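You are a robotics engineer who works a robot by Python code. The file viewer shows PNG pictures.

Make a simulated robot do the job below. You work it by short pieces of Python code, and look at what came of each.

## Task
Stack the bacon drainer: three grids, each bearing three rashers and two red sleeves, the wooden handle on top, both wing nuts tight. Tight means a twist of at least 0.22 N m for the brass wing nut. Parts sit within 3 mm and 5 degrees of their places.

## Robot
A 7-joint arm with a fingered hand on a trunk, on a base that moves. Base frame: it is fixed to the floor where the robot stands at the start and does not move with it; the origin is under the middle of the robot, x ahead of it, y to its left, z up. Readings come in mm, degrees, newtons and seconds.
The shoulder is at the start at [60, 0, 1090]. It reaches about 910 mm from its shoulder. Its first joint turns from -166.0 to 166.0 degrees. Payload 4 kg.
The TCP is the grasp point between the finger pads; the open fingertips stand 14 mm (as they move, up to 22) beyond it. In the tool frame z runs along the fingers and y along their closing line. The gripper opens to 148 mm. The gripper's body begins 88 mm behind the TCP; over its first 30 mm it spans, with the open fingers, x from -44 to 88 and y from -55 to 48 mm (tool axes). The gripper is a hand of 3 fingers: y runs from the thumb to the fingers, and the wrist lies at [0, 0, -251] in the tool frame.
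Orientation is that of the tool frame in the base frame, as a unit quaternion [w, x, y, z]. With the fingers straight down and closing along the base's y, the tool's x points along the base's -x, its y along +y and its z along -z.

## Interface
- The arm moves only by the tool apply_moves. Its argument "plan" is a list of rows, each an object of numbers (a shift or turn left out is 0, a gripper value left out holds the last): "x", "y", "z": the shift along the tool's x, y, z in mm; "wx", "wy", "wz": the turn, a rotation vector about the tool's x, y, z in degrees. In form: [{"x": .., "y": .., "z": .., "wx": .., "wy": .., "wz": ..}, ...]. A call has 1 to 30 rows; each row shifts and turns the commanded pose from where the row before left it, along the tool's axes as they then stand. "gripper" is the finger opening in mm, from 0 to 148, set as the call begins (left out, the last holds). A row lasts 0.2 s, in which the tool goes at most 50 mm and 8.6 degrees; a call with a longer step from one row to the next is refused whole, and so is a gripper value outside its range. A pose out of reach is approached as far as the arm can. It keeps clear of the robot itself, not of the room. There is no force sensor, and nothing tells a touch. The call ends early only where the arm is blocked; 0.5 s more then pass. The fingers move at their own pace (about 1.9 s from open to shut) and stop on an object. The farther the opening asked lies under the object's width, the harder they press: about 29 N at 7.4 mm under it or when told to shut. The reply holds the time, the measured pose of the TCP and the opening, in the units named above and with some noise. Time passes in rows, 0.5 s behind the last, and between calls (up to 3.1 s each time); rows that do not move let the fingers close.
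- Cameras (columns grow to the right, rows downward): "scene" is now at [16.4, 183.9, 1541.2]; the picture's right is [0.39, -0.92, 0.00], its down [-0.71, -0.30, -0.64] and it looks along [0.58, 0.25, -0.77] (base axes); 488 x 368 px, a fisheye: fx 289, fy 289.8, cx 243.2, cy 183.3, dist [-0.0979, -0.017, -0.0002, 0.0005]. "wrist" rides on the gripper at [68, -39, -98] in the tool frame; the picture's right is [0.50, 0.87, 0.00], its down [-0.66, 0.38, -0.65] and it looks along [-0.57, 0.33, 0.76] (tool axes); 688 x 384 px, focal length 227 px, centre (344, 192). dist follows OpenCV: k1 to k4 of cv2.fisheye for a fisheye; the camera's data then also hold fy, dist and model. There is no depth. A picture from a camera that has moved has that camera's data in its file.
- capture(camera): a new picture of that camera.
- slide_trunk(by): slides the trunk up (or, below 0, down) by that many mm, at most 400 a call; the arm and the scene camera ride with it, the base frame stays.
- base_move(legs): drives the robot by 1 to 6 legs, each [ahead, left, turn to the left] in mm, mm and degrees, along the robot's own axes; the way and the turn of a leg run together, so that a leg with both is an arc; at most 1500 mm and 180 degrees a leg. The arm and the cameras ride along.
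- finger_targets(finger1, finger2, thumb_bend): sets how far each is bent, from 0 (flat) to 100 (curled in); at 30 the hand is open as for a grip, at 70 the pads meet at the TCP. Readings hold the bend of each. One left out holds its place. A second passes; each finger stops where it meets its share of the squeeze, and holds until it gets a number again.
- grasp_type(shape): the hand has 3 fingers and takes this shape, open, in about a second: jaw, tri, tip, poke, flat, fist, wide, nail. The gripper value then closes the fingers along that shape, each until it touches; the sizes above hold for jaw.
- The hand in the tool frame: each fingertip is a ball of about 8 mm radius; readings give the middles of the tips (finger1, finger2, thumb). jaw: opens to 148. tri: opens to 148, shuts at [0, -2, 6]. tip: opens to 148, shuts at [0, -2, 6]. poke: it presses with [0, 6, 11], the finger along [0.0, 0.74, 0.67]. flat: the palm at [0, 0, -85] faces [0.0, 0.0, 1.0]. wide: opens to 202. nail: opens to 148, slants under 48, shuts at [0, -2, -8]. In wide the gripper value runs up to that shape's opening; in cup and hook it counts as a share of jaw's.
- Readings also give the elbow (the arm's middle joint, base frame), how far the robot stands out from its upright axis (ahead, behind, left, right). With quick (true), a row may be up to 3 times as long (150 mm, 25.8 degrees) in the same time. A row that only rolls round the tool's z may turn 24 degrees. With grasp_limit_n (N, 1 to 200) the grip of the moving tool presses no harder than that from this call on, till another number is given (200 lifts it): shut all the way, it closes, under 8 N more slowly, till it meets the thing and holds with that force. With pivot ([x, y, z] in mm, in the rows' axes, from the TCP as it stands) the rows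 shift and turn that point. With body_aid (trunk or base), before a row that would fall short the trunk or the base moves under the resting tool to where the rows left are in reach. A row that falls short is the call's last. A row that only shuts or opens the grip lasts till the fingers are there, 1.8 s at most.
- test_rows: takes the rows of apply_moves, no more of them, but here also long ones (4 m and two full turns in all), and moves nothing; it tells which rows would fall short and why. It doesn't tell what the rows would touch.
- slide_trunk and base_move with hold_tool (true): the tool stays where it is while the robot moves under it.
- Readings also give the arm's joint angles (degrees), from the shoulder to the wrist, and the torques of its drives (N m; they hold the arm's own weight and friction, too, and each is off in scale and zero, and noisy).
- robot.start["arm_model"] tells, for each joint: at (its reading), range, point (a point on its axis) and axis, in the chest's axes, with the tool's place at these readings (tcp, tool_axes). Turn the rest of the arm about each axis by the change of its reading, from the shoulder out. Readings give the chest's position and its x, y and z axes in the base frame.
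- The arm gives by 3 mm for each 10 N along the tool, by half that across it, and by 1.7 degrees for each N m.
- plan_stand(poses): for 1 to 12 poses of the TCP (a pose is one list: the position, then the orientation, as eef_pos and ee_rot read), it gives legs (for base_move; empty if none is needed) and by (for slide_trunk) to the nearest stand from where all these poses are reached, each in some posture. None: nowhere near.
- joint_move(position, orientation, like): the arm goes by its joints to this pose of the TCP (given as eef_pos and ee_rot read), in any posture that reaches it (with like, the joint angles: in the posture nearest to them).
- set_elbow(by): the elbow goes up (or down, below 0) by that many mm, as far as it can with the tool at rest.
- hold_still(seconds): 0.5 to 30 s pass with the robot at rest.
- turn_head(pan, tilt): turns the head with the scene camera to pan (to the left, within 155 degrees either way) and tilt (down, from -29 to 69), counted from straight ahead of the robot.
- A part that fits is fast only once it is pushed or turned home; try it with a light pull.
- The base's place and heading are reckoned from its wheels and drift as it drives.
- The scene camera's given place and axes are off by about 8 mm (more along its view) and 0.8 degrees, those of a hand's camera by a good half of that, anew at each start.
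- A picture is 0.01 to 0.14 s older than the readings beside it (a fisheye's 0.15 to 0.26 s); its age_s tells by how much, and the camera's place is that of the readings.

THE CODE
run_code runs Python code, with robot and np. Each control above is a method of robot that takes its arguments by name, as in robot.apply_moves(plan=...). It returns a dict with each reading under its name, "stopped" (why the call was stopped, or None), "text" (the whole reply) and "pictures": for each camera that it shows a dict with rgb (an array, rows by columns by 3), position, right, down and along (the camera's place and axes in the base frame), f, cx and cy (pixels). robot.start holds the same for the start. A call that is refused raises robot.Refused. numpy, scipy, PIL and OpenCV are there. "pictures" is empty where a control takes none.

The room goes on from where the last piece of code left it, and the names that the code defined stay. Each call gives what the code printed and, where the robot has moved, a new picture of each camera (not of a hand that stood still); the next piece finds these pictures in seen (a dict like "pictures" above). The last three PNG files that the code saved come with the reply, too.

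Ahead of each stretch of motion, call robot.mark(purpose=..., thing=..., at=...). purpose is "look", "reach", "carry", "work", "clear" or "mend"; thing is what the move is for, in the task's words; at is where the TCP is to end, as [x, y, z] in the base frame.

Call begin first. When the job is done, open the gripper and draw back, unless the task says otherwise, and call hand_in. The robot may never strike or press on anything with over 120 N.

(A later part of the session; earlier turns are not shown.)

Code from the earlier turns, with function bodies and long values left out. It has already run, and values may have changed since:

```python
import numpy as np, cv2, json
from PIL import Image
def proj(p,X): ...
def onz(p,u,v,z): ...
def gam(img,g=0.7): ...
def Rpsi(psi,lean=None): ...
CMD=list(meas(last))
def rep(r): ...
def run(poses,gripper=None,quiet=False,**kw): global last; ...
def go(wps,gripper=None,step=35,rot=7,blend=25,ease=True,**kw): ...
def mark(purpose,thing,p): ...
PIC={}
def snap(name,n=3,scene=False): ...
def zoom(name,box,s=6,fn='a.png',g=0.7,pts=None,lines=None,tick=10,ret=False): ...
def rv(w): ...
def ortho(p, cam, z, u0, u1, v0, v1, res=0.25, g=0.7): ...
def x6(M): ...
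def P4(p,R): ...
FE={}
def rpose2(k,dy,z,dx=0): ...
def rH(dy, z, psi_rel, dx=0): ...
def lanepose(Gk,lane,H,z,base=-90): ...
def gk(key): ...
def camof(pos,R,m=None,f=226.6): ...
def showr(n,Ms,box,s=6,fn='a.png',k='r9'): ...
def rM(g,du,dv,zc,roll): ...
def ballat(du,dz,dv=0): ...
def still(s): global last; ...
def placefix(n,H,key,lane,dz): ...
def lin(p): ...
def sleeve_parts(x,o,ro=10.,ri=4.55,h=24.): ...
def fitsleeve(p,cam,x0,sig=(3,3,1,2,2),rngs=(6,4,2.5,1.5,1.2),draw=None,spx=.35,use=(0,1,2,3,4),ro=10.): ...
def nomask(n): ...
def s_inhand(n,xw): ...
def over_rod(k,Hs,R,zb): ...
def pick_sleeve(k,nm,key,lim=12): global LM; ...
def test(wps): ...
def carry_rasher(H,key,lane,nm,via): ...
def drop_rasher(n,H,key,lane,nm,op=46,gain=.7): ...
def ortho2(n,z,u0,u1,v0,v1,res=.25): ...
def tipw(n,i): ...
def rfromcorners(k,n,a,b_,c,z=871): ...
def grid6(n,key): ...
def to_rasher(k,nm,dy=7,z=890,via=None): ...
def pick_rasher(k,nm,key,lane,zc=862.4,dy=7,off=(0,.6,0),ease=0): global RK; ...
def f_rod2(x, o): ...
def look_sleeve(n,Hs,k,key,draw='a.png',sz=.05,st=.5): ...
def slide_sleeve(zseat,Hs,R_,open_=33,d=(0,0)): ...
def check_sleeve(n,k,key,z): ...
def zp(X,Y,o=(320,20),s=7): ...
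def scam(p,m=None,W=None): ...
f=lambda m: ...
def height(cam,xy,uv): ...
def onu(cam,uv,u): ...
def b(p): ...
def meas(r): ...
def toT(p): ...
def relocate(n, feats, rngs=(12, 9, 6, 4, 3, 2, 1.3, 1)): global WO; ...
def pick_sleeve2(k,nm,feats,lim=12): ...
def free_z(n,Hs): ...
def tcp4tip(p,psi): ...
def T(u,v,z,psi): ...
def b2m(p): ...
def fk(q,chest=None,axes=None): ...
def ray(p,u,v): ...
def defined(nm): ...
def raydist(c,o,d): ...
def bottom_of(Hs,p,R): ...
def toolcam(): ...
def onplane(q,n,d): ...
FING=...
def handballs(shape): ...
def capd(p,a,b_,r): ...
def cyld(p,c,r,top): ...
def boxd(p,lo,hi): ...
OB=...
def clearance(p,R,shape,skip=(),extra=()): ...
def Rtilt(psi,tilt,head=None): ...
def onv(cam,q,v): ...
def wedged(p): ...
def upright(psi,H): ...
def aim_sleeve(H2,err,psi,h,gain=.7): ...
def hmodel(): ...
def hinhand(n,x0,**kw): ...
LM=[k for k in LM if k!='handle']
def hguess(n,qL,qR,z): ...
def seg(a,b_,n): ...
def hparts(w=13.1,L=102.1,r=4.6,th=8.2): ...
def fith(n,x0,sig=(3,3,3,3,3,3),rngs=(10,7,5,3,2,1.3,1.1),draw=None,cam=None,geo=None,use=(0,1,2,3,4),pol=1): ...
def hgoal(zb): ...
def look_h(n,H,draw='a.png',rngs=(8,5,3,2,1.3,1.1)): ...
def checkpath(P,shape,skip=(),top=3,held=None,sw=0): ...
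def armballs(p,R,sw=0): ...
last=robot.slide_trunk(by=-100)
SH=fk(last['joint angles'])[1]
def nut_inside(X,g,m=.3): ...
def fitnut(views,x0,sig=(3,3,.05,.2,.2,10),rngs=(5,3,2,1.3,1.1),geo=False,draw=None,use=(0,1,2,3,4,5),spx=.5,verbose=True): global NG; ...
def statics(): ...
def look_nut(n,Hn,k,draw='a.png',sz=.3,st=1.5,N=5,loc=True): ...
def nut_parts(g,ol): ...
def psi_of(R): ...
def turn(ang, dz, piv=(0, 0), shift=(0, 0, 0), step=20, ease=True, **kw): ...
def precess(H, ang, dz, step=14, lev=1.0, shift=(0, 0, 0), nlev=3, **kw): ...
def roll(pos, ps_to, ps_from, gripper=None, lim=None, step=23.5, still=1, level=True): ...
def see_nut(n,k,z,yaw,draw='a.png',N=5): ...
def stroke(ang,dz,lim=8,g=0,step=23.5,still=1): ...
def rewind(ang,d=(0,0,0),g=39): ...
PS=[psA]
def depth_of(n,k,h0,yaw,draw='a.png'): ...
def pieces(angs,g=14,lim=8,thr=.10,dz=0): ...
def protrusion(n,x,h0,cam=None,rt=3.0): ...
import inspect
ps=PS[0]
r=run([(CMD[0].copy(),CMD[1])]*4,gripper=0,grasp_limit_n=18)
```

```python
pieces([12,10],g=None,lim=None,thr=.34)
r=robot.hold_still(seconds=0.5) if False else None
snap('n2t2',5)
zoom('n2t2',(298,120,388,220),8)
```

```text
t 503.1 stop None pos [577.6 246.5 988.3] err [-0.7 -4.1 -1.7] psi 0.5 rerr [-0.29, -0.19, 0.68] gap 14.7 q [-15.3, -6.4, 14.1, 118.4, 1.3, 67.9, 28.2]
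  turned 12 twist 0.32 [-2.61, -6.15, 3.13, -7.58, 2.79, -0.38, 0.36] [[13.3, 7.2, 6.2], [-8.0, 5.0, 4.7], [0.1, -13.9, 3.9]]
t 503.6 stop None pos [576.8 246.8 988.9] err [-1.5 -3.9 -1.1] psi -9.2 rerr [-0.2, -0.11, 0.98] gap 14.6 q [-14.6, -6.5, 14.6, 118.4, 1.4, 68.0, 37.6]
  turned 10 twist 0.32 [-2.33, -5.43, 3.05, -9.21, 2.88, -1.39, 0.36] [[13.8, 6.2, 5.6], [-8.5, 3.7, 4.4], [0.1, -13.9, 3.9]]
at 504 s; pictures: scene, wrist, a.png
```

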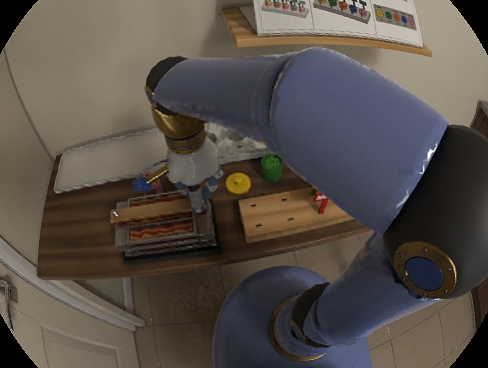

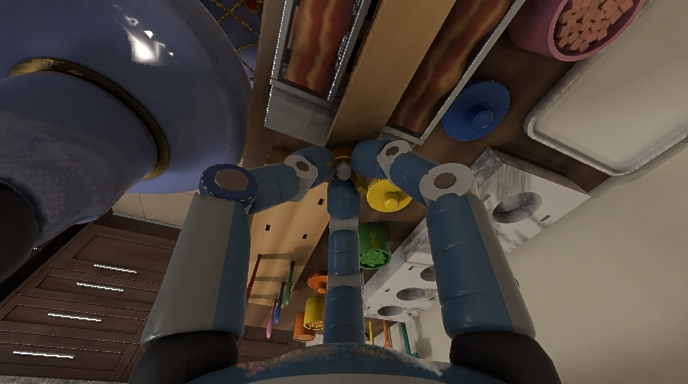

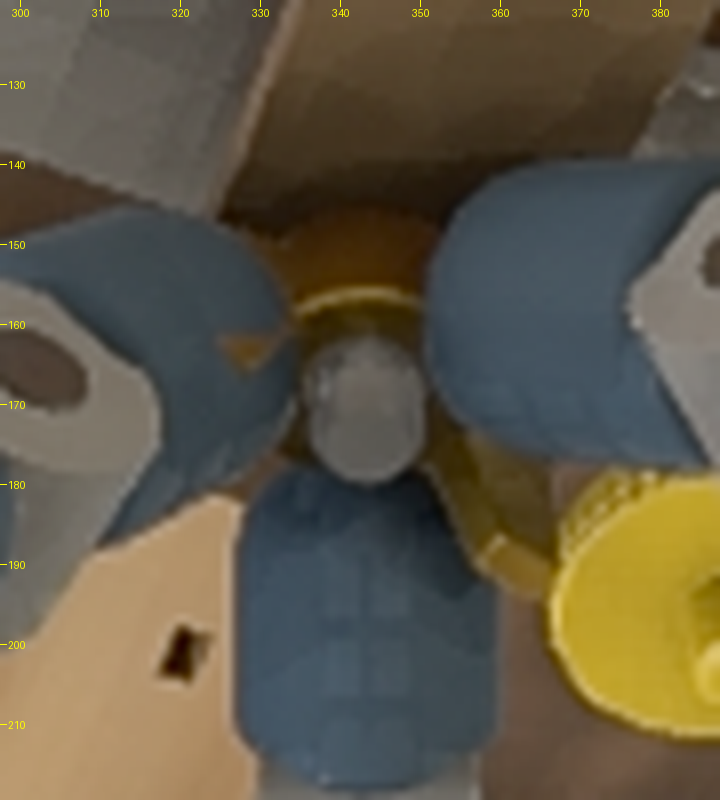

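```python
mark('clear','brass wing nut',CMD[0])
ps=PS[0]; r=roll(CMD[0]+[0,0,0],ps+6,ps,gripper=39); PS[0]=ps+6; print(r['joint torques'])
d,yw=depth_of('n2t3','rodR',17.6,(-9.2+162)%180)
print(OB)
```

```text
t 505.3 stop None pos [576.9 250.6 988.6] err [-1.3 -0.  -1.4] psi -4.1 rerr [-0.14, -0.22, 0.07] gap 40.5 q [-15.1, -6.3, 14.6, 118.2, 1.4, 67.9, 33.0]
[0.54, -4.91, -0.27, -6.62, 0.08, 0.05, 0.05]
n2t3 [0.52, 0.32, -0.37, -0.1, 0.05, -0.01] sd [0.07, 0.18, 0.15] vs cmd [-0.7  0.2 -1.3] [-0.22, -0.09, 0.03] n 448
nut [576.06, 251.11, 972.1, 0.0, -0.01, 160.64] 0:13/0.21 1:19/0.41 2:16/0.20 3:8/0.15 5:10/0.19
DEPTH 17.64  yaw 160.6 in hand 164.8 tcp [1.52, -0.26, 988.67]
{'yspoon': <function <lambda> at 0x7fab91e47b00>, 'ospoon': <function <lambda> at 0x7fab9202b920>, 'signs': <function <lambda> at 0x7fab92029120>, 'plid': <function <lambda> at 0x7fab920298a0>, 'glid': <function <lambda> at 0x7fab9202b7e0>, 'ocup': <function <lambda> at 0x7fab9202a340>, 'ycup': <function <lambda> at 0x7fab9202b740>, 'n2': <function <lambda> at 0x7fab9202a160>, 'n1': <function <lambda> at 0x7fab92029bc0>, 'wall': <function <lambda> at 0x7fab9202a020>, 'table': <function <lambda> at 0x7fab9202bb00>, 'shelf': <function <lambda> at 0x7fab91e45300>, 'marble': <function <lambda> at 0x7fab9202b6a0>, 'woodsigns': <function <lambda> at 0x7fab920291c0>}
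at 505 s; pictures: scene, wrist, a.png
```

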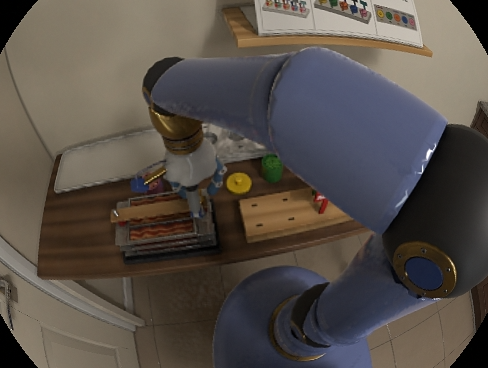

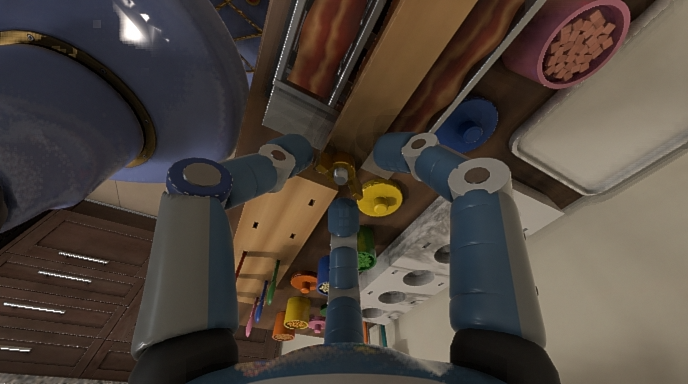

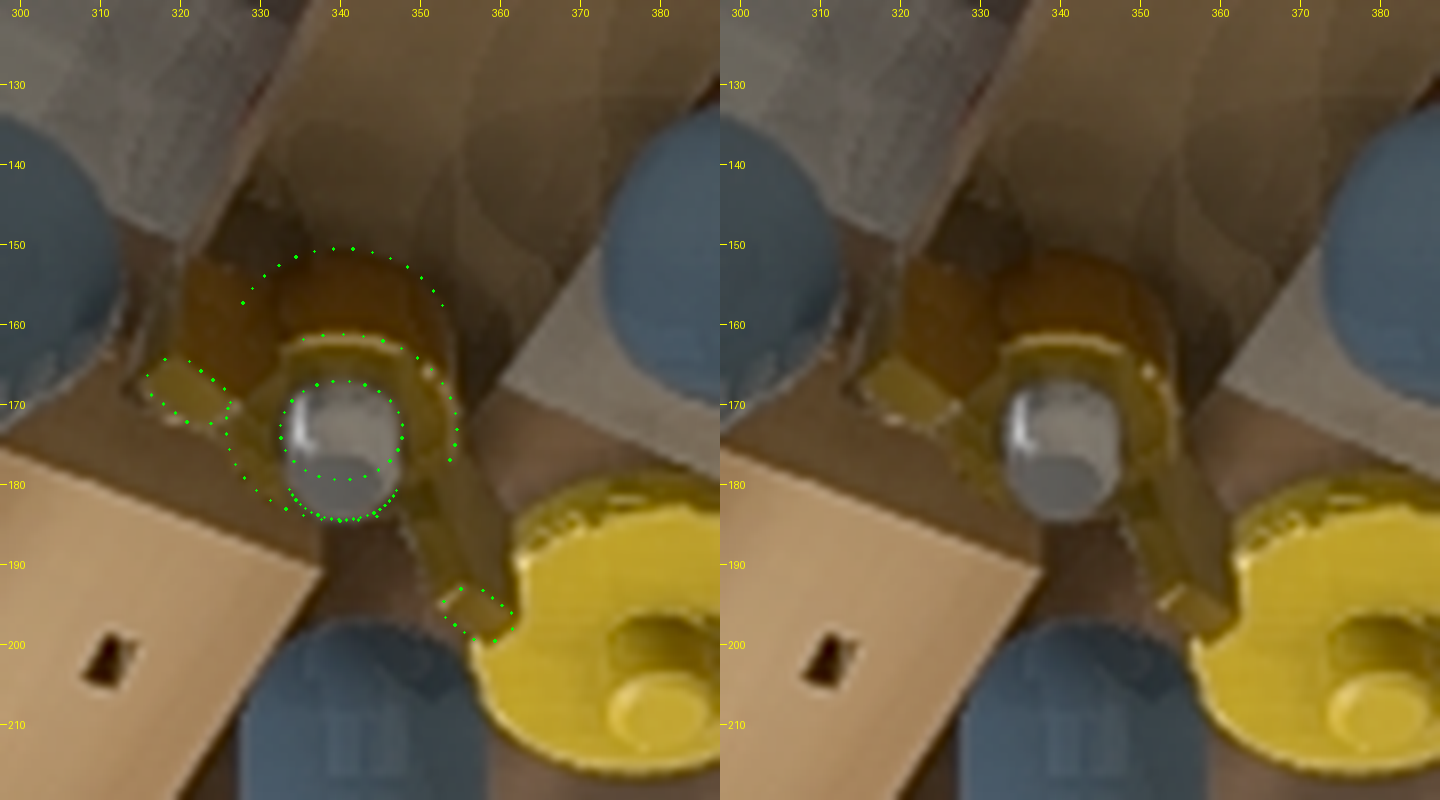

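```python
print(FING)
for k in ['n2a','n2b','n2c','s6a','s6b','s5a']:
    print(k,np.round(PIC[k]['tcp']),round(psi_of(PIC[k]['R'])))
ims=[Image.fromarray(gam(PIC[k]['rgb'],.7)) for k in ['n2a','n2b','s6a','s6b']]
W=Image.new('RGB',(1376,768))
for i,im in enumerate(ims): W.paste(im,((i%2)*688,(i//2)*384))
W.save('a.png')
ims=[Image.fromarray(gam(PIC[k]['rgb'],.7)).resize((732,552),Image.LANCZOS) for k in ['n2as','s6as','s6bs','s5as']]
W=Image.new('RGB',(1464,1104))
for i,im in enumerate(ims): W.paste(im,((i%2)*732,(i//2)*552))
W.save('b.png')
```

```text
{'jaw33': [(23.5, 5.5), (34.7, -15.6), (54, -44), (35, -88)], 'jaw17': [(15, 5), (27.1, -15.5), (48.7, -42.1), (35, -88)], 'nail46': [(31.5, -8), (52, -17), (64.8, -49.2), (35, -88)], 'nail30': [(24, -8), (46.6, -17.2), (61.8, -47.1), (35, -88)], 'jaw148': [(82, 6), (78, -17.5), (65.8, -49.5), (35, -88)], 'jaw29': [(21.3, 5.5), (32.8, -15.6), (52.8, -43.6), (35, -88)], 'jaw36': [(25, 5.5), (36, -15.7), (54.8, -44.3), (35, -88)]}
n2a [ 679. -363.  929.] -78
n2b [ 736. -352.  875.] -78
n2c [ 736. -351.  875.] -78
s6a [ 770. -317.  930.] -42
s6b [ 837. -286.  881.] -40
s5a [ 557. -289.  992.] 28
at 505 s; pictures: a.png, b.png
```

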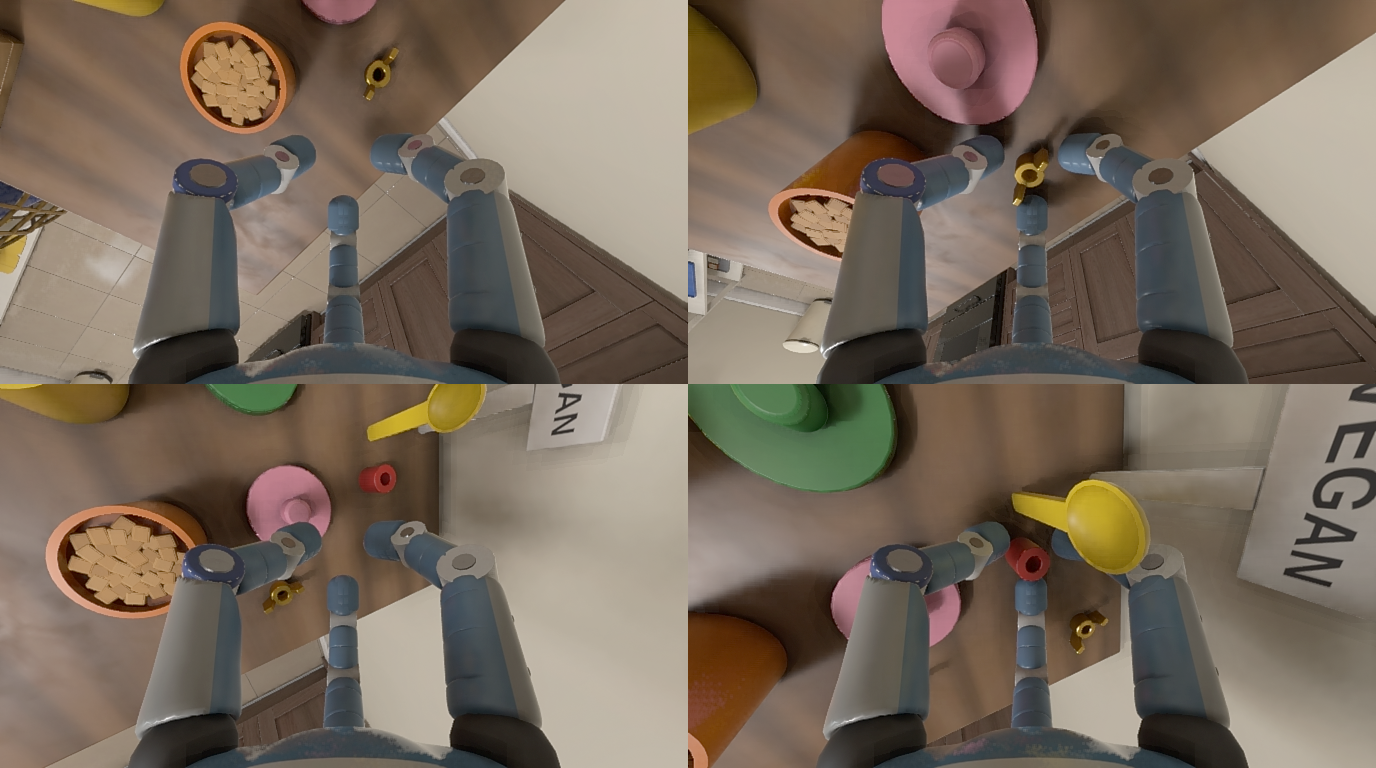

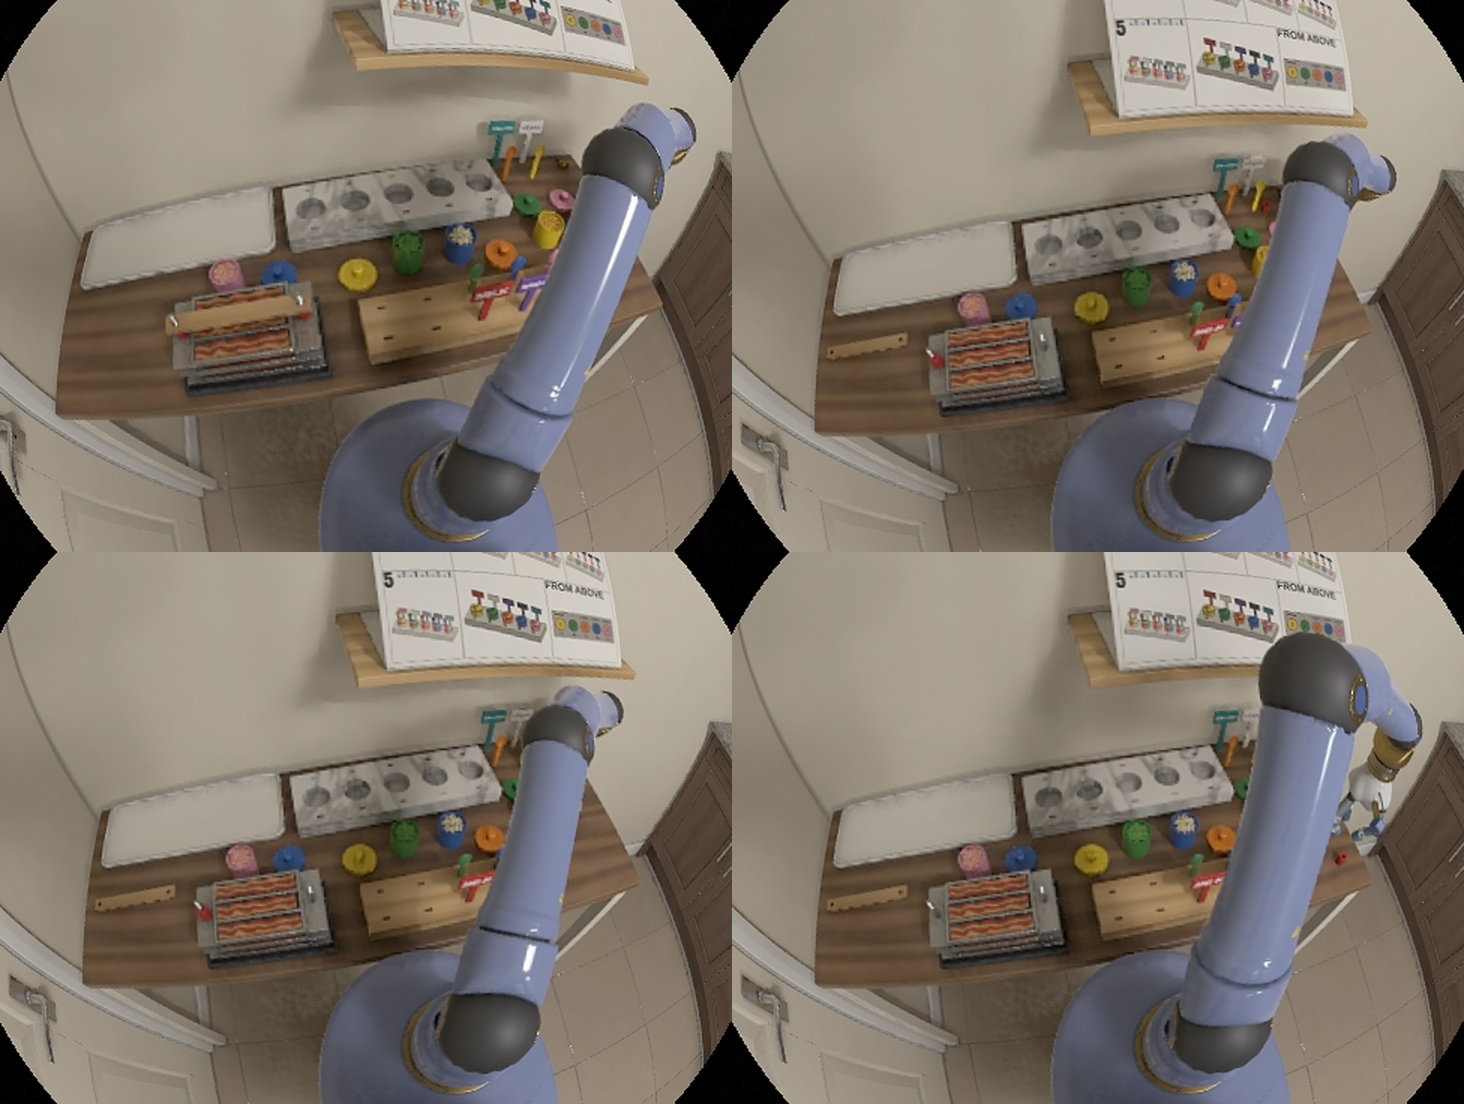

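```python
N1=np.array([872.6,-359.1,860.2]); SH0=SH.copy()
def tipsof(R,Rr): return np.array([R@[Rr*np.cos(np.radians(a)),Rr*np.sin(np.radians(a)),0] for a in (30,150,270)])
res=[]
for dv in (0,-100,-160,-220):
  for dzt in (0,-80):
    SH=SH0+[0,dv,dzt]
    for psi in (6.3,66.3,126.3,-53.7,-113.7):
      for tilt in (8,11,14,17,20,24,28):
        for head in (150,165,180,195,210):
            R=Rtilt(psi,tilt,head); tz=tipsof(R,15.5)[:,2]; c=N1+[0,0,8.4-tz.min()]; p=c-R@[0,0,5.5]
            L=np.linalg.norm(p+R@[0,0,-251]-SH)
            if L>648: continue
            cl=clearance(p+[0,0,1.5],R,'jaw33',('n1','n2','table'),armballs(p,R,-20))
            res.append((dv,dzt,psi,tilt,head,round(L),round(np.ptp(tz),1),cl[:3]))
SH=SH0.copy()
for dv in (0,-100,-160,-220):
  for dzt in (0,-80):
    rr=[x for x in res if x[0]==dv and x[1]==dzt and x[7][0][0]>5]; rr.sort(key=lambda x:(x[6],-x[7][0][0]))
    print(dv,dzt)
    for x in rr[:5]: print('   ',x)
```

```text
0 0
    (0, 0, 6.3, 24, 165, 641, np.float64(10.8), [(20.8, 'signs', 'f12'), (22.9, 'wall', 'f21'), (27.7, 'yspoon', 'cam')])
    (0, 0, 126.3, 24, 165, 641, np.float64(10.8), [(20.8, 'signs', 'f22'), (22.9, 'wall', 'th1'), (34.5, 'shelf', 'fore')])
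    (0, 0, 6.3, 24, 150, 633, np.float64(10.9), [(18.0, 'signs', 'f12'), (20.7, 'yspoon', 'cam'), (21.1, 'wall', 'f21')])
    (0, 0, 126.3, 24, 150, 633, np.float64(10.9), [(18.0, 'signs', 'f22'), (21.1, 'wall', 'th1'), (26.1, 'yspoon', 'body-125')])
    (0, 0, 6.3, 28, 180, 645, np.float64(11.5), [(24.0, 'signs', 'f11'), (24.6, 'wall', 'f20'), (37.9, 'yspoon', 'f11')])
0 -80
    (0, -80, 6.3, 28, 165, 645, np.float64(12.5), [(22.4, 'signs', 'f12'), (25.1, 'wall', 'f20'), (31.8, 'yspoon', 'cam')])
    (0, -80, 126.3, 28, 165, 645, np.float64(12.5), [(22.4, 'signs', 'f22'), (25.1, 'wall', 'th0'), (32.4, 'yspoon', 'f22')])
    (0, -80, 6.3, 28, 150, 635, np.float64(12.5), [(19.8, 'signs', 'f12'), (22.0, 'yspoon', 'body-125'), (25.1, 'wall', 'f21')])
    (0, -80, 126.3, 28, 150, 635, np.float64(12.5), [(19.8, 'signs', 'f22'), (22.0, 'yspoon', 'body-125'), (25.1, 'wall', 'th1')])
    (0, -80, 66.3, 28, 165, 645, np.float64(12.5), [(6.4, 'wall', 'f21'), (28.4, 'plid', 'f11'), (36.4, 'yspoon', 'body-125')])
-100 0
    (-100, 0, 6.3, 8, 165, 647, np.float64(3.7), [(5.5, 'shelf', 'body-251'), (7.0, 'wall', 'f21'), (12.8, 'yspoon', 'cam')])
    (-100, 0, 126.3, 8, 165, 647, np.float64(3.7), [(5.5, 'shelf', 'body-251'), (7.0, 'wall', 'th1'), (18.9, 'signs', 'f22')])
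    (-100, 0, 6.3, 11, 180, 640, np.float64(4.7), [(10.0, 'wall', 'f21'), (12.6, 'shelf', 'fore'), (19.2, 'yspoon', 'cam')])
    (-100, 0, 126.3, 11, 180, 640, np.float64(4.7), [(10.0, 'wall', 'th1'), (12.6, 'shelf', 'fore'), (20.6, 'signs', 'f22')])
    (-100, 0, 6.3, 11, 165, 634, np.float64(5.1), [(7.9, 'shelf', 'fore'), (9.8, 'wall', 'f21'), (14.5, 'yspoon', 'cam')])
-100 -80
    (-100, -80, 6.3, 14, 165, 643, np.float64(6.4), [(12.7, 'wall', 'f21'), (17.0, 'yspoon', 'cam'), (18.7, 'signs', 'f12')])
    (-100, -80, 126.3, 14, 165, 643, np.float64(6.4), [(12.7, 'wall', 'th1'), (18.7, 'signs', 'f22'), (19.1, 'shelf', 'body-251')])
    (-100, -80, 6.3, 14, 150, 640, np.float64(6.5), [(11.6, 'wall', 'f21'), (11.6, 'yspoon', 'cam'), (16.2, 'signs', 'f12')])
    (-100, -80, 126.3, 14, 150, 640, np.float64(6.5), [(11.6, 'wall', 'th1'), (16.2, 'signs', 'f22'), (16.6, 'shelf', 'body-251')])
    (-100, -80, 6.3, 17, 180, 639, np.float64(7.2), [(15.8, 'wall', 'f21'), (21.3, 'signs', 'f12'), (25.7, 'yspoon', 'cam')])
-160 0
    (-160, 0, 6.3, 20, 210, 607, np.float64(9.1), [(5.4, 'shelf', 'fore'), (14.9, 'wall', 'f21'), (26.5, 'signs', 'f11')])
    (-160, 0, 126.3, 20, 210, 607, np.float64(9.1), [(5.4, 'shelf', 'fore'), (14.9, 'wall', 'th1'), (26.5, 'signs', 'f21')])
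    (-160, 0, 6.3, 24, 180, 559, np.float64(10.0), [(5.6, 'shelf', 'fore'), (22.6, 'signs', 'f11'), (22.8, 'wall', 'f21')])
    (-160, 0, 126.3, 24, 180, 559, np.float64(10.0), [(5.6, 'shelf', 'fore'), (22.6, 'signs', 'f21'), (22.8, 'wall', 'th1')])
    (-160, 0, 6.3, 24, 195, 577, np.float64(10.2), [(7.5, 'shelf', 'fore'), (21.0, 'wall', 'f21'), (25.3, 'signs', 'f11')])
-160 -80
    (-160, -80, 6.3, 8, 180, 643, np.float64(3.4), [(7.1, 'wall', 'f21'), (8.8, 'shelf', 'body-251'), (16.6, 'yspoon', 'cam')])
    (-160, -80, 126.3, 8, 180, 643, np.float64(3.4), [(7.1, 'wall', 'th1'), (8.8, 'shelf', 'body-251'), (20.5, 'signs', 'f22')])
    (-160, -80, 6.3, 8, 165, 640, np.float64(3.7), [(5.5, 'shelf', 'body-251'), (7.0, 'wall', 'f21'), (12.8, 'yspoon', 'cam')])
    (-160, -80, 126.3, 8, 165, 640, np.float64(3.7), [(5.5, 'shelf', 'body-251'), (7.0, 'wall', 'th1'), (18.9, 'signs', 'f22')])
    (-160, -80, 6.3, 11, 180, 631, np.float64(4.7), [(10.0, 'wall', 'f21'), (15.5, 'shelf', 'body-251'), (19.2, 'yspoon', 'cam')])
-220 0
    (-220, 0, 6.3, 28, 180, 515, np.float64(11.5), [(11.0, 'shelf', 'fore'), (24.0, 'signs', 'f11'), (24.6, 'wall', 'f20')])
    (-220, 0, 126.3, 28, 180, 515, np.float64(11.5), [(11.0, 'shelf', 'fore'), (24.0, 'signs', 'f21'), (24.6, 'wall', 'th0')])
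    (-220, 0, 66.3, 28, 180, 515, np.float64(11.5), [(7.7, 'wall', 'f21'), (12.4, 'shelf', 'fore'), (30.7, 'plid', 'f11')])
    (-220, 0, -53.7, 28, 180, 515, np.float64(11.5), [(7.7, 'wall', 'f11'), (11.6, 'yspoon', 'cam'), (12.4, 'shelf', 'fore')])
    (-220, 0, 6.3, 28, 195, 533, np.float64(11.7), [(10.9, 'shelf', 'fore'), (24.0, 'wall', 'f20'), (27.5, 'signs', 'f11')])
-220 -80
    (-220, -80, 6.3, 8, 180, 618, np.float64(3.4), [(7.1, 'wall', 'f21'), (8.8, 'shelf', 'body-251'), (16.6, 'yspoon', 'cam')])
    (-220, -80, 126.3, 8, 180, 618, np.float64(3.4), [(7.1, 'wall', 'th1'), (8.8, 'shelf', 'body-251'), (20.5, 'signs', 'f22')])
    (-220, -80, 6.3, 8, 195, 623, np.float64(3.5), [(6.8, 'wall', 'f21'), (12.9, 'shelf', 'body-251'), (20.2, 'yspoon', 'cam')])
    (-220, -80, 126.3, 8, 195, 623, np.float64(3.5), [(6.8, 'wall', 'th1'), (12.9, 'shelf', 'body-251'), (21.9, 'signs', 'f22')])
    (-220, -80, 6.3, 8, 210, 629, np.float64(3.7), [(5.9, 'wall', 'f21'), (17.0, 'shelf', 'body-251'), (23.2, 'signs', 'f12')])
at 505 s; pictures: none, as the robot has not moved
```

```python
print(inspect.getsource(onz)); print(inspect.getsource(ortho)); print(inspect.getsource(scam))
print(onz(PIC['n2a'],(30,230),0), onz(PIC['n2a'],(60,210),300))
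c=[]
for k,p in PIC.items():
    if 'tcp' not in p: continue
    for X in ([520,-360,0],[300,-250,0]):
        q=proj(p,np.array([X],float))[0]; d=(np.array(X)-p['position'])@p['along']
        if d>0 and 0<q[0]<688 and 0<q[1]<384: c.append((k,X[0],np.round(p['position']).astype(int).tolist(),np.round(q).astype(int).tolist()))
for x in c:
    if x[2][0]<560 or x[2][1]<-300: print(x)
zoom('s5as',(300,150,488,368),6,g=.6)
```

```text
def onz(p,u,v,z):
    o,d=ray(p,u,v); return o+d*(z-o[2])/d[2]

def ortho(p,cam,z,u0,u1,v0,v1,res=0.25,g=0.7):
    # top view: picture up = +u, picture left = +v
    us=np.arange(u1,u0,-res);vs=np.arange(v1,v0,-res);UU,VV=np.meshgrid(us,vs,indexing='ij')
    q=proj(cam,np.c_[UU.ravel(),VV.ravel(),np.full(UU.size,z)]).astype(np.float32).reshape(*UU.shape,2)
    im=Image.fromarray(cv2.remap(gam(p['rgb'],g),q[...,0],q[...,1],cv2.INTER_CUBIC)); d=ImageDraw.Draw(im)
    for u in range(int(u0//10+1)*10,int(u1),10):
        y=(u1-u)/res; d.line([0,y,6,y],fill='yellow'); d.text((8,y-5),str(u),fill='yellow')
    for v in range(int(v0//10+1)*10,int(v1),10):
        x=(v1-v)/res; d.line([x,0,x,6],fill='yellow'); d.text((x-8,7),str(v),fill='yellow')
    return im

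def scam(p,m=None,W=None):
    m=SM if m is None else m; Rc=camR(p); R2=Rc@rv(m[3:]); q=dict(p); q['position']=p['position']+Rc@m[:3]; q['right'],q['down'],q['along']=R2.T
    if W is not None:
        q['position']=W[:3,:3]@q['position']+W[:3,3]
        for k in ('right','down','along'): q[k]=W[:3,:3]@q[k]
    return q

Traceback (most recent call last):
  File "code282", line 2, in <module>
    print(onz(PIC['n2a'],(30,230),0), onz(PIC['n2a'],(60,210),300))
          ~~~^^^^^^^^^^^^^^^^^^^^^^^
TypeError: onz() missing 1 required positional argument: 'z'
at 505 s; pictures: none, as the robot has not moved
```

```python
print(onz(PIC['n2a'],30,230,0), onz(PIC['n2a'],60,210,300))
c=[]
for k,p in PIC.items():
    if 'tcp' not in p: continue
    for X in ([520,-360,0],[300,-250,0]):
        q=proj(p,np.array([X],float))[0]; d=(np.array(X)-p['position'])@p['along']
        if d>0 and 0<q[0]<688 and 0<q[1]<384: c.append((k,X[0],np.round(p['position']).astype(int).tolist(),np.round(q).astype(int).tolist()))
for x in c:
    if x[2][0]<530 or x[2][1]<-300: print(x)
zoom('s5as',(300,150,488,368),6,g=.6)
```

```text
[-840.6  348.9    0. ] [-236.3  100.5  300. ]
('a1', 520, [394, 291, 1183], [220, 76])
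('a1', 300, [394, 291, 1183], [210, 11])
('a2', 520, [460, 490, 1146], [229, 134])
('a2', 300, [460, 490, 1146], [202, 87])
('r7f', 520, [508, 409, 1016], [276, 164])
('r7f', 300, [508, 409, 1016], [238, 128])
('r7j', 520, [515, 406, 1001], [275, 166])
('r7j', 300, [515, 406, 1001], [237, 130])
('r7k', 520, [516, 406, 990], [275, 167])
('r7k', 300, [516, 406, 990], [236, 131])
('s3d', 520, [512, 468, 1113], [203, 112])
('s3d', 300, [512, 468, 1113], [174, 55])
('s3e', 520, [514, 467, 1108], [202, 112])
('s3e', 300, [514, 467, 1108], [173, 55])
('s3f', 520, [514, 469, 1102], [201, 113])
('s3f', 300, [514, 469, 1102], [172, 56])
('s3g', 520, [515, 468, 1005], [191, 121])
('s3g', 300, [515, 468, 1005], [158, 60])
('r1k', 520, [513, 406, 1030], [275, 162])
('r1k', 300, [513, 406, 1030], [238, 126])
('r1l', 520, [514, 407, 1017], [275, 164])
('r1l', 300, [514, 407, 1017], [238, 128])
('s1d', 520, [515, 467, 1114], [203, 112])
('s1d', 300, [515, 467, 1114], [175, 56])
('s1e', 520, [514, 466, 1111], [203, 112])
('s1e', 300, [514, 466, 1111], [175, 56])
('s1f', 520, [513, 465, 1111], [203, 112])
('s1f', 300, [513, 465, 1111], [175, 56])
('s1g', 520, [511, 468, 1108], [203, 114])
('s1g', 300, [511, 468, 1108], [175, 57])
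('s1h', 520, [513, 467, 1107], [203, 113])
('s1h', 300, [513, 467, 1107], [174, 56])
('s1i', 520, [513, 466, 1105], [202, 113])
('s1i', 300, [513, 466, 1105], [174, 56])
('s1j', 520, [513, 466, 1035], [196, 119])
('s1j', 300, [513, 466, 1035], [164, 60])
('r5k', 520, [516, 409, 1056], [281, 160])
('r5k', 300, [516, 409, 1056], [244, 125])
('r5l', 520, [516, 409, 1046], [281, 161])
('r5l', 300, [516, 409, 1046], [244, 127])
('s5a', 520, [490, -250, 1089], [324, 24])
('s5h', 520, [483, -297, 1010], [334, 21])
('s5b', 520, [481, -298, 978], [334, 22])
('s5c', 520, [481, -298, 978], [334, 22])
('s5d', 520, [515, 469, 1112], [203, 112])
('s5d', 300, [515, 469, 1112], [174, 55])
('s5e', 520, [517, 468, 1111], [205, 116])
('s5e', 300, [517, 468, 1111], [178, 61])
('s5f', 520, [515, 468, 1103], [204, 117])
('s5f', 300, [515, 468, 1103], [176, 61])
('s5g', 520, [516, 467, 1061], [200, 120])
('s5g', 300, [516, 467, 1061], [171, 63])
('z1', 520, [516, 467, 1061], [200, 120])
('z1', 300, [516, 467, 1061], [171, 63])
('n2a', 520, [716, -318, 1042], [304, 114])
('n2a', 300, [716, -318, 1042], [254, 136])
('n2t0', 520, [500, 264, 1086], [192, 39])
('n2t1', 520, [526, 306, 1086], [254, 125])
('n2t1', 300, [526, 306, 1086], [220, 75])
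at 505 s; pictures: a.png
```

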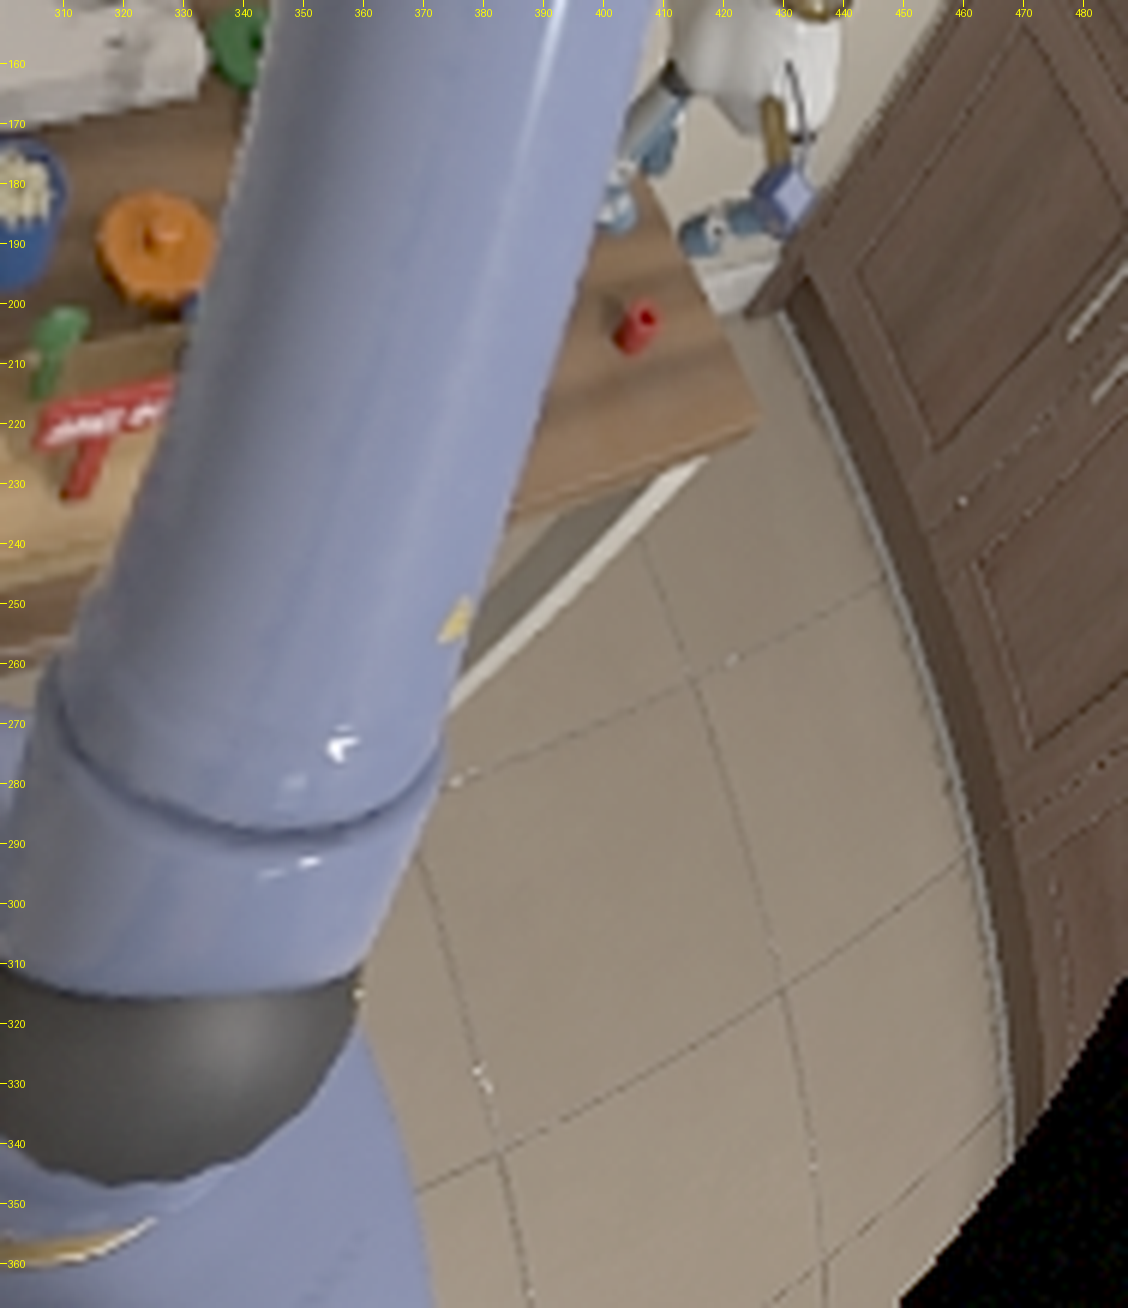

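```python
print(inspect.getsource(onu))
p=scam(PIC['s5as'])
for uu in (495,505,520):
    print(uu,[np.round(onu(p,*q,uu)).tolist() for q in ((409,228),(375,262),(417,226),(375,267))])
print(onz(p,426,218,860))
ims=[Image.fromarray(gam(PIC[k]['rgb'],.5)) for k in ['a1','a2','r7j','s3d','n2t0','n2t1']]
W=Image.new('RGB',(1376,1152))
for i,im in enumerate(ims): W.paste(im,((i%2)*688,(i//2)*384))
W.save('a.png')
```

```text
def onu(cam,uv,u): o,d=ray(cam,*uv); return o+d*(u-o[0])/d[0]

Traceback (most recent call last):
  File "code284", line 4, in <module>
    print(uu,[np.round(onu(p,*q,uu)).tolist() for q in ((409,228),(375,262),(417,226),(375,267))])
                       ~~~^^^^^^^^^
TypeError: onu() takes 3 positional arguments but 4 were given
at 505 s; pictures: none, as the robot has not moved
```

```python
p=scam(PIC['s5as'])
for uu in (495,505,520):
    print(uu,[np.round(onu(p,q,uu)).tolist() for q in ((409,228),(375,262),(417,226),(375,267))])
print(onz(p,426,218,860))
ims=[Image.fromarray(gam(PIC[k]['rgb'],.5)) for k in ['a1','a2','r7j','s3d','n2t0','n2t1']]
W=Image.new('RGB',(1376,1152))
for i,im in enumerate(ims): W.paste(im,((i%2)*688,(i//2)*384))
W.save('a.png')
```

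```text
495 [[495.0, -380.0, 785.0], [495.0, -375.0, 475.0], [495.0, -434.0, 768.0], [495.0, -430.0, 361.0]]
505 [[505.0, -408.0, 751.0], [505.0, -403.0, 427.0], [505.0, -463.0, 734.0], [505.0, -459.0, 308.0]]
520 [[520.0, -449.0, 700.0], [520.0, -443.0, 355.0], [520.0, -508.0, 682.0], [520.0, -504.0, 229.0]]
[ 481.6 -409.   860. ]
at 505 s; pictures: a.png
```

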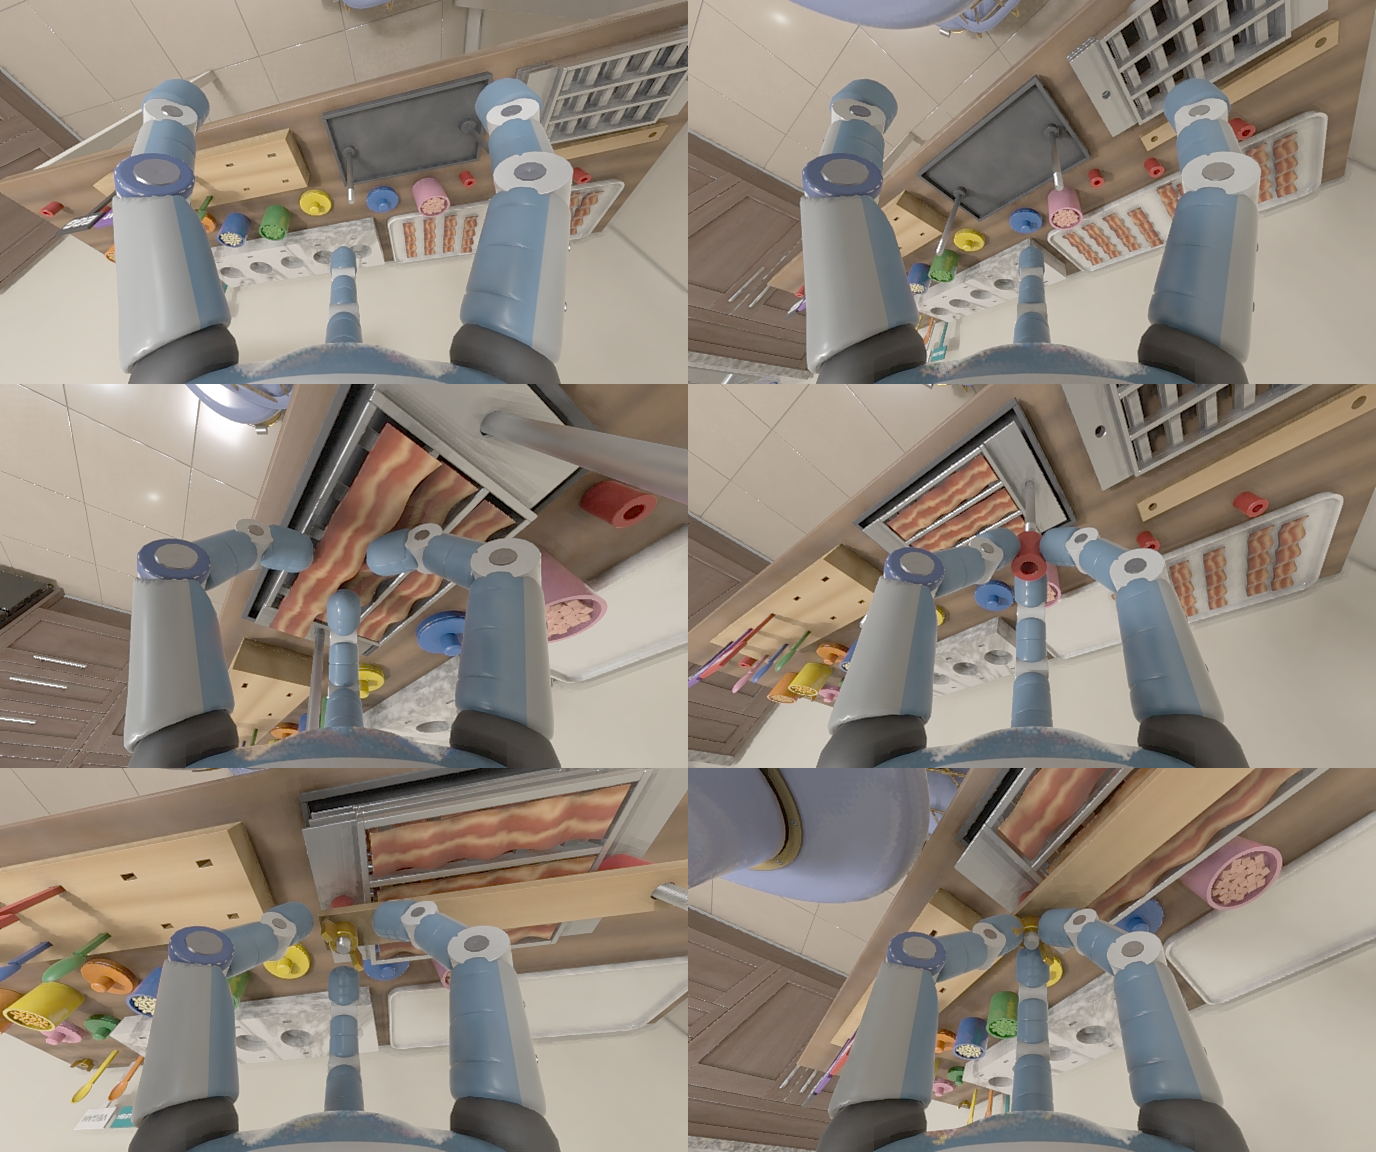

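```python
def n1pose(tilt=12,head=182,psi=6.3,N=None,low=8.5):
    N=N1 if N is None else N
    R=Rtilt(psi,tilt,head); tz=tipsof(R,15.5)[:,2]; c=N+[0,0,low-tz.min()]; return c-R@[0,0,5.5],R
pG,RG=n1pose(); print(pG)
for dv,dzt in ((-100,0),(-120,0),(-120,-40),(-130,-60),(-140,-80),(-150,-100)):
    SH=SH0+[0,dv,dzt]; print(dv,dzt,'rodL reach',round(np.linalg.norm(np.array([581,426,1020+251])-SH)))
    for sw in (-25,0):
        checkpath([(pG,RG),(pG+[-4,0,24],Rtilt(6.3,15,182)),(pG+[-60,0,30],Rtilt(6.3,20,182)),(pG+[-130,0,50],Rtilt(6.3,20,182))],'jaw33',('n1','n2','table'),2,sw=sw)
SH=SH0.copy()
E=b2m(last['elbow']); W=CMD[0]+CMD[1]@[0,0,-251]
print(E,[ (sw,np.round(armballs(CMD[0],CMD[1],sw)[-1][1])) for sw in (-10,0,10)])
```

```text
[ 871.5 -359.1  877.3]
-100 0 rodL reach 586
[ 871 -359  877] 637 [(10.9, 'wall', 'f21'), (12.6, 'shelf', 'fore')]
[ 867 -359  901] 628 [(-4.1, 'shelf', 'fore'), (15.8, 'signs', 'f11')]
[ 811 -359  907] 570 [(5.4, 'shelf', 'fore'), (34.6, 'yspoon', 'f11')]
[ 741 -359  927] 527 [(30.4, 'shelf', 'body-251'), (44.2, 'ocup', 'th1')]
[ 871 -359  877] 637 [(10.9, 'wall', 'f21'), (11.8, 'shelf', 'fore')]
[ 867 -359  901] 628 [(-4.9, 'shelf', 'fore'), (15.8, 'signs', 'f11')]
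[ 811 -359  907] 570 [(8.7, 'shelf', 'fore'), (34.6, 'yspoon', 'f11')]
[ 741 -359  927] 527 [(30.4, 'shelf', 'body-251'), (44.2, 'ocup', 'th1')]
-120 0 rodL reach 601
[ 871 -359  877] 626 [(5.0, 'shelf', 'fore'), (10.9, 'wall', 'f21')]
[ 867 -359  901] 617 [(-9.6, 'shelf', 'fore'), (15.8, 'signs', 'f11')]
[ 811 -359  907] 558 [(4.2, 'shelf', 'fore'), (34.6, 'yspoon', 'f11')]
[ 741 -359  927] 513 [(30.4, 'shelf', 'body-251'), (44.2, 'ocup', 'th1')]
[ 871 -359  877] 626 [(5.1, 'shelf', 'fore'), (10.9, 'wall', 'f21')]
[ 867 -359  901] 617 [(-9.9, 'shelf', 'fore'), (15.8, 'signs', 'f11')]
[ 811 -359  907] 558 [(7.8, 'shelf', 'fore'), (34.6, 'yspoon', 'f11')]
[ 741 -359  927] 513 [(30.4, 'shelf', 'body-251'), (44.2, 'ocup', 'th1')]
-120 -40 rodL reach 621
[ 871 -359  877] 636 [(10.9, 'wall', 'f21'), (19.6, 'shelf', 'body-251')]
[ 867 -359  901] 628 [(5.4, 'shelf', 'fore'), (15.8, 'signs', 'f11')]
[ 811 -359  907] 570 [(10.6, 'shelf', 'fore'), (34.6, 'yspoon', 'f11')]
[ 741 -359  927] 528 [(30.4, 'shelf', 'body-251'), (44.2, 'ocup', 'th1')]
[ 871 -359  877] 636 [(10.9, 'wall', 'f21'), (19.6, 'shelf', 'body-251')]
[ 867 -359  901] 628 [(3.4, 'shelf', 'fore'), (15.8, 'signs', 'f11')]
[ 811 -359  907] 570 [(12.5, 'shelf', 'fore'), (34.6, 'yspoon', 'f11')]
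[ 741 -359  927] 528 [(30.4, 'shelf', 'body-251'), (44.2, 'ocup', 'th1')]
-130 -60 rodL reach 639
[ 871 -359  877] 636 [(10.9, 'wall', 'f21'), (19.6, 'shelf', 'body-251')]
[ 867 -359  901] 630 [(9.6, 'shelf', 'body-251'), (15.8, 'signs', 'f11')]
[ 811 -359  907] 571 [(13.2, 'shelf', 'fore'), (34.6, 'yspoon', 'f11')]
[ 741 -359  927] 530 [(30.4, 'shelf', 'body-251'), (44.2, 'ocup', 'th1')]
[ 871 -359  877] 636 [(10.9, 'wall', 'f21'), (19.6, 'shelf', 'body-251')]
[ 867 -359  901] 630 [(8.2, 'shelf', 'fore'), (15.8, 'signs', 'f11')]
[ 811 -359  907] 571 [(14.2, 'shelf', 'fore'), (34.6, 'yspoon', 'f11')]
[ 741 -359  927] 530 [(30.4, 'shelf', 'body-251'), (44.2, 'ocup', 'th1')]
-140 -80 rodL reach 657
[ 871 -359  877] 638 [(10.9, 'wall', 'f21'), (19.6, 'shelf', 'body-251')]
[ 867 -359  901] 632 [(9.6, 'shelf', 'body-251'), (15.8, 'signs', 'f11')]
[ 811 -359  907] 573 [(15.9, 'shelf', 'fore'), (34.6, 'yspoon', 'f11')]
[ 741 -359  927] 534 [(30.4, 'shelf', 'body-251'), (44.2, 'ocup', 'th1')]
[ 871 -359  877] 638 [(10.9, 'wall', 'f21'), (19.6, 'shelf', 'body-251')]
[ 867 -359  901] 632 [(9.6, 'shelf', 'body-251'), (15.8, 'signs', 'f11')]
[ 811 -359  907] 573 [(16.0, 'shelf', 'fore'), (34.6, 'yspoon', 'f11')]
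[ 741 -359  927] 534 [(30.4, 'shelf', 'body-251'), (44.2, 'ocup', 'th1')]
-150 -100 rodL reach 675
[ 871 -359  877] 640 [(10.9, 'wall', 'f21'), (19.6, 'shelf', 'body-251')]
[ 867 -359  901] 635 [(9.6, 'shelf', 'body-251'), (15.8, 'signs', 'f11')]
[ 811 -359  907] 577 [(18.1, 'shelf', 'fore'), (34.6, 'yspoon', 'f11')]
[ 741 -359  927] 538 [(30.4, 'shelf', 'body-251'), (44.2, 'ocup', 'th1')]
[ 871 -359  877] 640 [(10.9, 'wall', 'f21'), (19.6, 'shelf', 'body-251')]
[ 867 -359  901] 635 [(9.6, 'shelf', 'body-251'), (15.8, 'signs', 'f11')]
[ 811 -359  907] 577 [(17.9, 'shelf', 'fore'), (34.6, 'yspoon', 'f11')]
[ 741 -359  927] 538 [(30.4, 'shelf', 'body-251'), (44.2, 'ocup', 'th1')]
[ 302.8   97.5 1324.9] [(-10, array([ 287.,  134., 1326.])), (0, array([ 308.,   93., 1329.])), (10, array([ 333.,   55., 1326.]))]
at 505 s; pictures: none, as the robot has not moved
```

```python
p=np.array([578,246,1032.]); mark('clear','brass wing nut',p)
r=go([(CMD[0]+[0,0,22],None),(p,Rpsi(0))],step=22,blend=8)
r0=r; print(r['robot x, y, heading'],r['chest position'])
```

```text
t 506.3 stop None pos [ 576.8  245.1 1030. ] err [-1.2 -0.9 -2. ] psi 0.1 rerr [0.06, -0.1, 0.07] gap 40.2 q [-20.7, -8.3, 8.2, 112.8, 1.2, 75.3, 28.2]
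[189.1, 181.4, 23.0] [190.2, 183.0, 989.0]
at 506 s; pictures: scene, wrist
```

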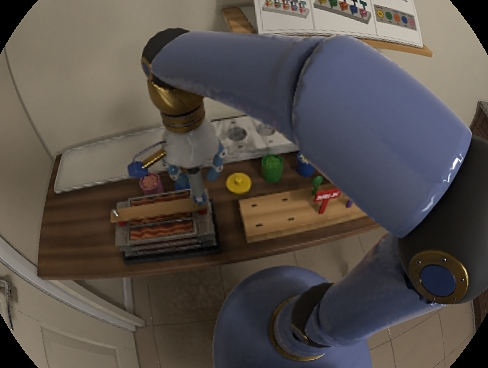

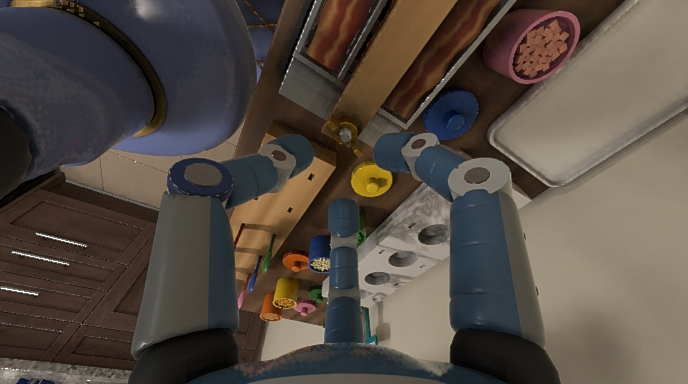

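```python
def chestT(r):
    o=b2m(r['chest position']); A_=np.array([b2m(np.array(r['chest position'])+np.array(a))-o for a in r['chest axes']]).T
    yaw=np.degrees(np.arctan2(A_[1,0],A_[0,0])); return P4(o,rv([0,0,yaw]))
T0=chestT(r0); print(np.round(x6(T0),2))
mark('reach','brass wing nut',CMD[0]+[0,-120,0])
r=robot.base_move(legs=[[-1,-120,0]]); last=r; print(r['text'])
T1=chestT(r); print(np.round(x6(T1),2)); D=T1@np.linalg.inv(T0)
CMD[0]=D[:3,:3]@CMD[0]+D[:3,3]; CMD[1]=D[:3,:3]@CMD[1]; rep(r)
```

```text
[246.9  91.5 989.    0.    0.   -0.2]
t: 507.8
eef_pos: [477.5, 344.8, 1030.7]
ee_rot: [0.001, 0.548, 0.836, 0.001]
finger_gap: 40.2
shape: jaw
bend: [59.0, 60.0, 59.0]
fingertips: [[24.5, 14.3, 6.1], [-23.8, 14.2, 6.2], [0.7, -28.3, 6.4]]
joint angles: [-20.7, -8.2, 8.2, 112.8, 1.2, 75.3, 28.3]
joint torques: [0.23, -4.85, -0.07, -6.64, 0.09, 0.02, 0.0]
elbow: [280.2, 94.2, 1330.0]
trunk travel left (down, up): [-424.0, 166.0]
robot x, y, heading: [234.4, 68.9, 23.2]
stands out: [380.0, 344.0, 323.0, 308.0]
chest position: [236.5, 72.2, 989.1]
chest axes: [[0.9188, 0.3946, 0.0], [-0.3946, 0.9188, 0.0002], [0.0001, -0.0001, 1.0]]
head pan, tilt: [-12.0, 55.0]
[245.5 -28.6 989.1   0.    0.   -0.1]
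t 507.8 stop None pos [ 574.8  126.2 1030.7] err [-1.5 -0.4 -1.4] psi 0.2 rerr [-0.03, -0.16, 0.05] gap 40.2 q [-20.7, -8.2, 8.2, 112.8, 1.2, 75.3, 28.3]
at 508 s; pictures: scene, wrist
```

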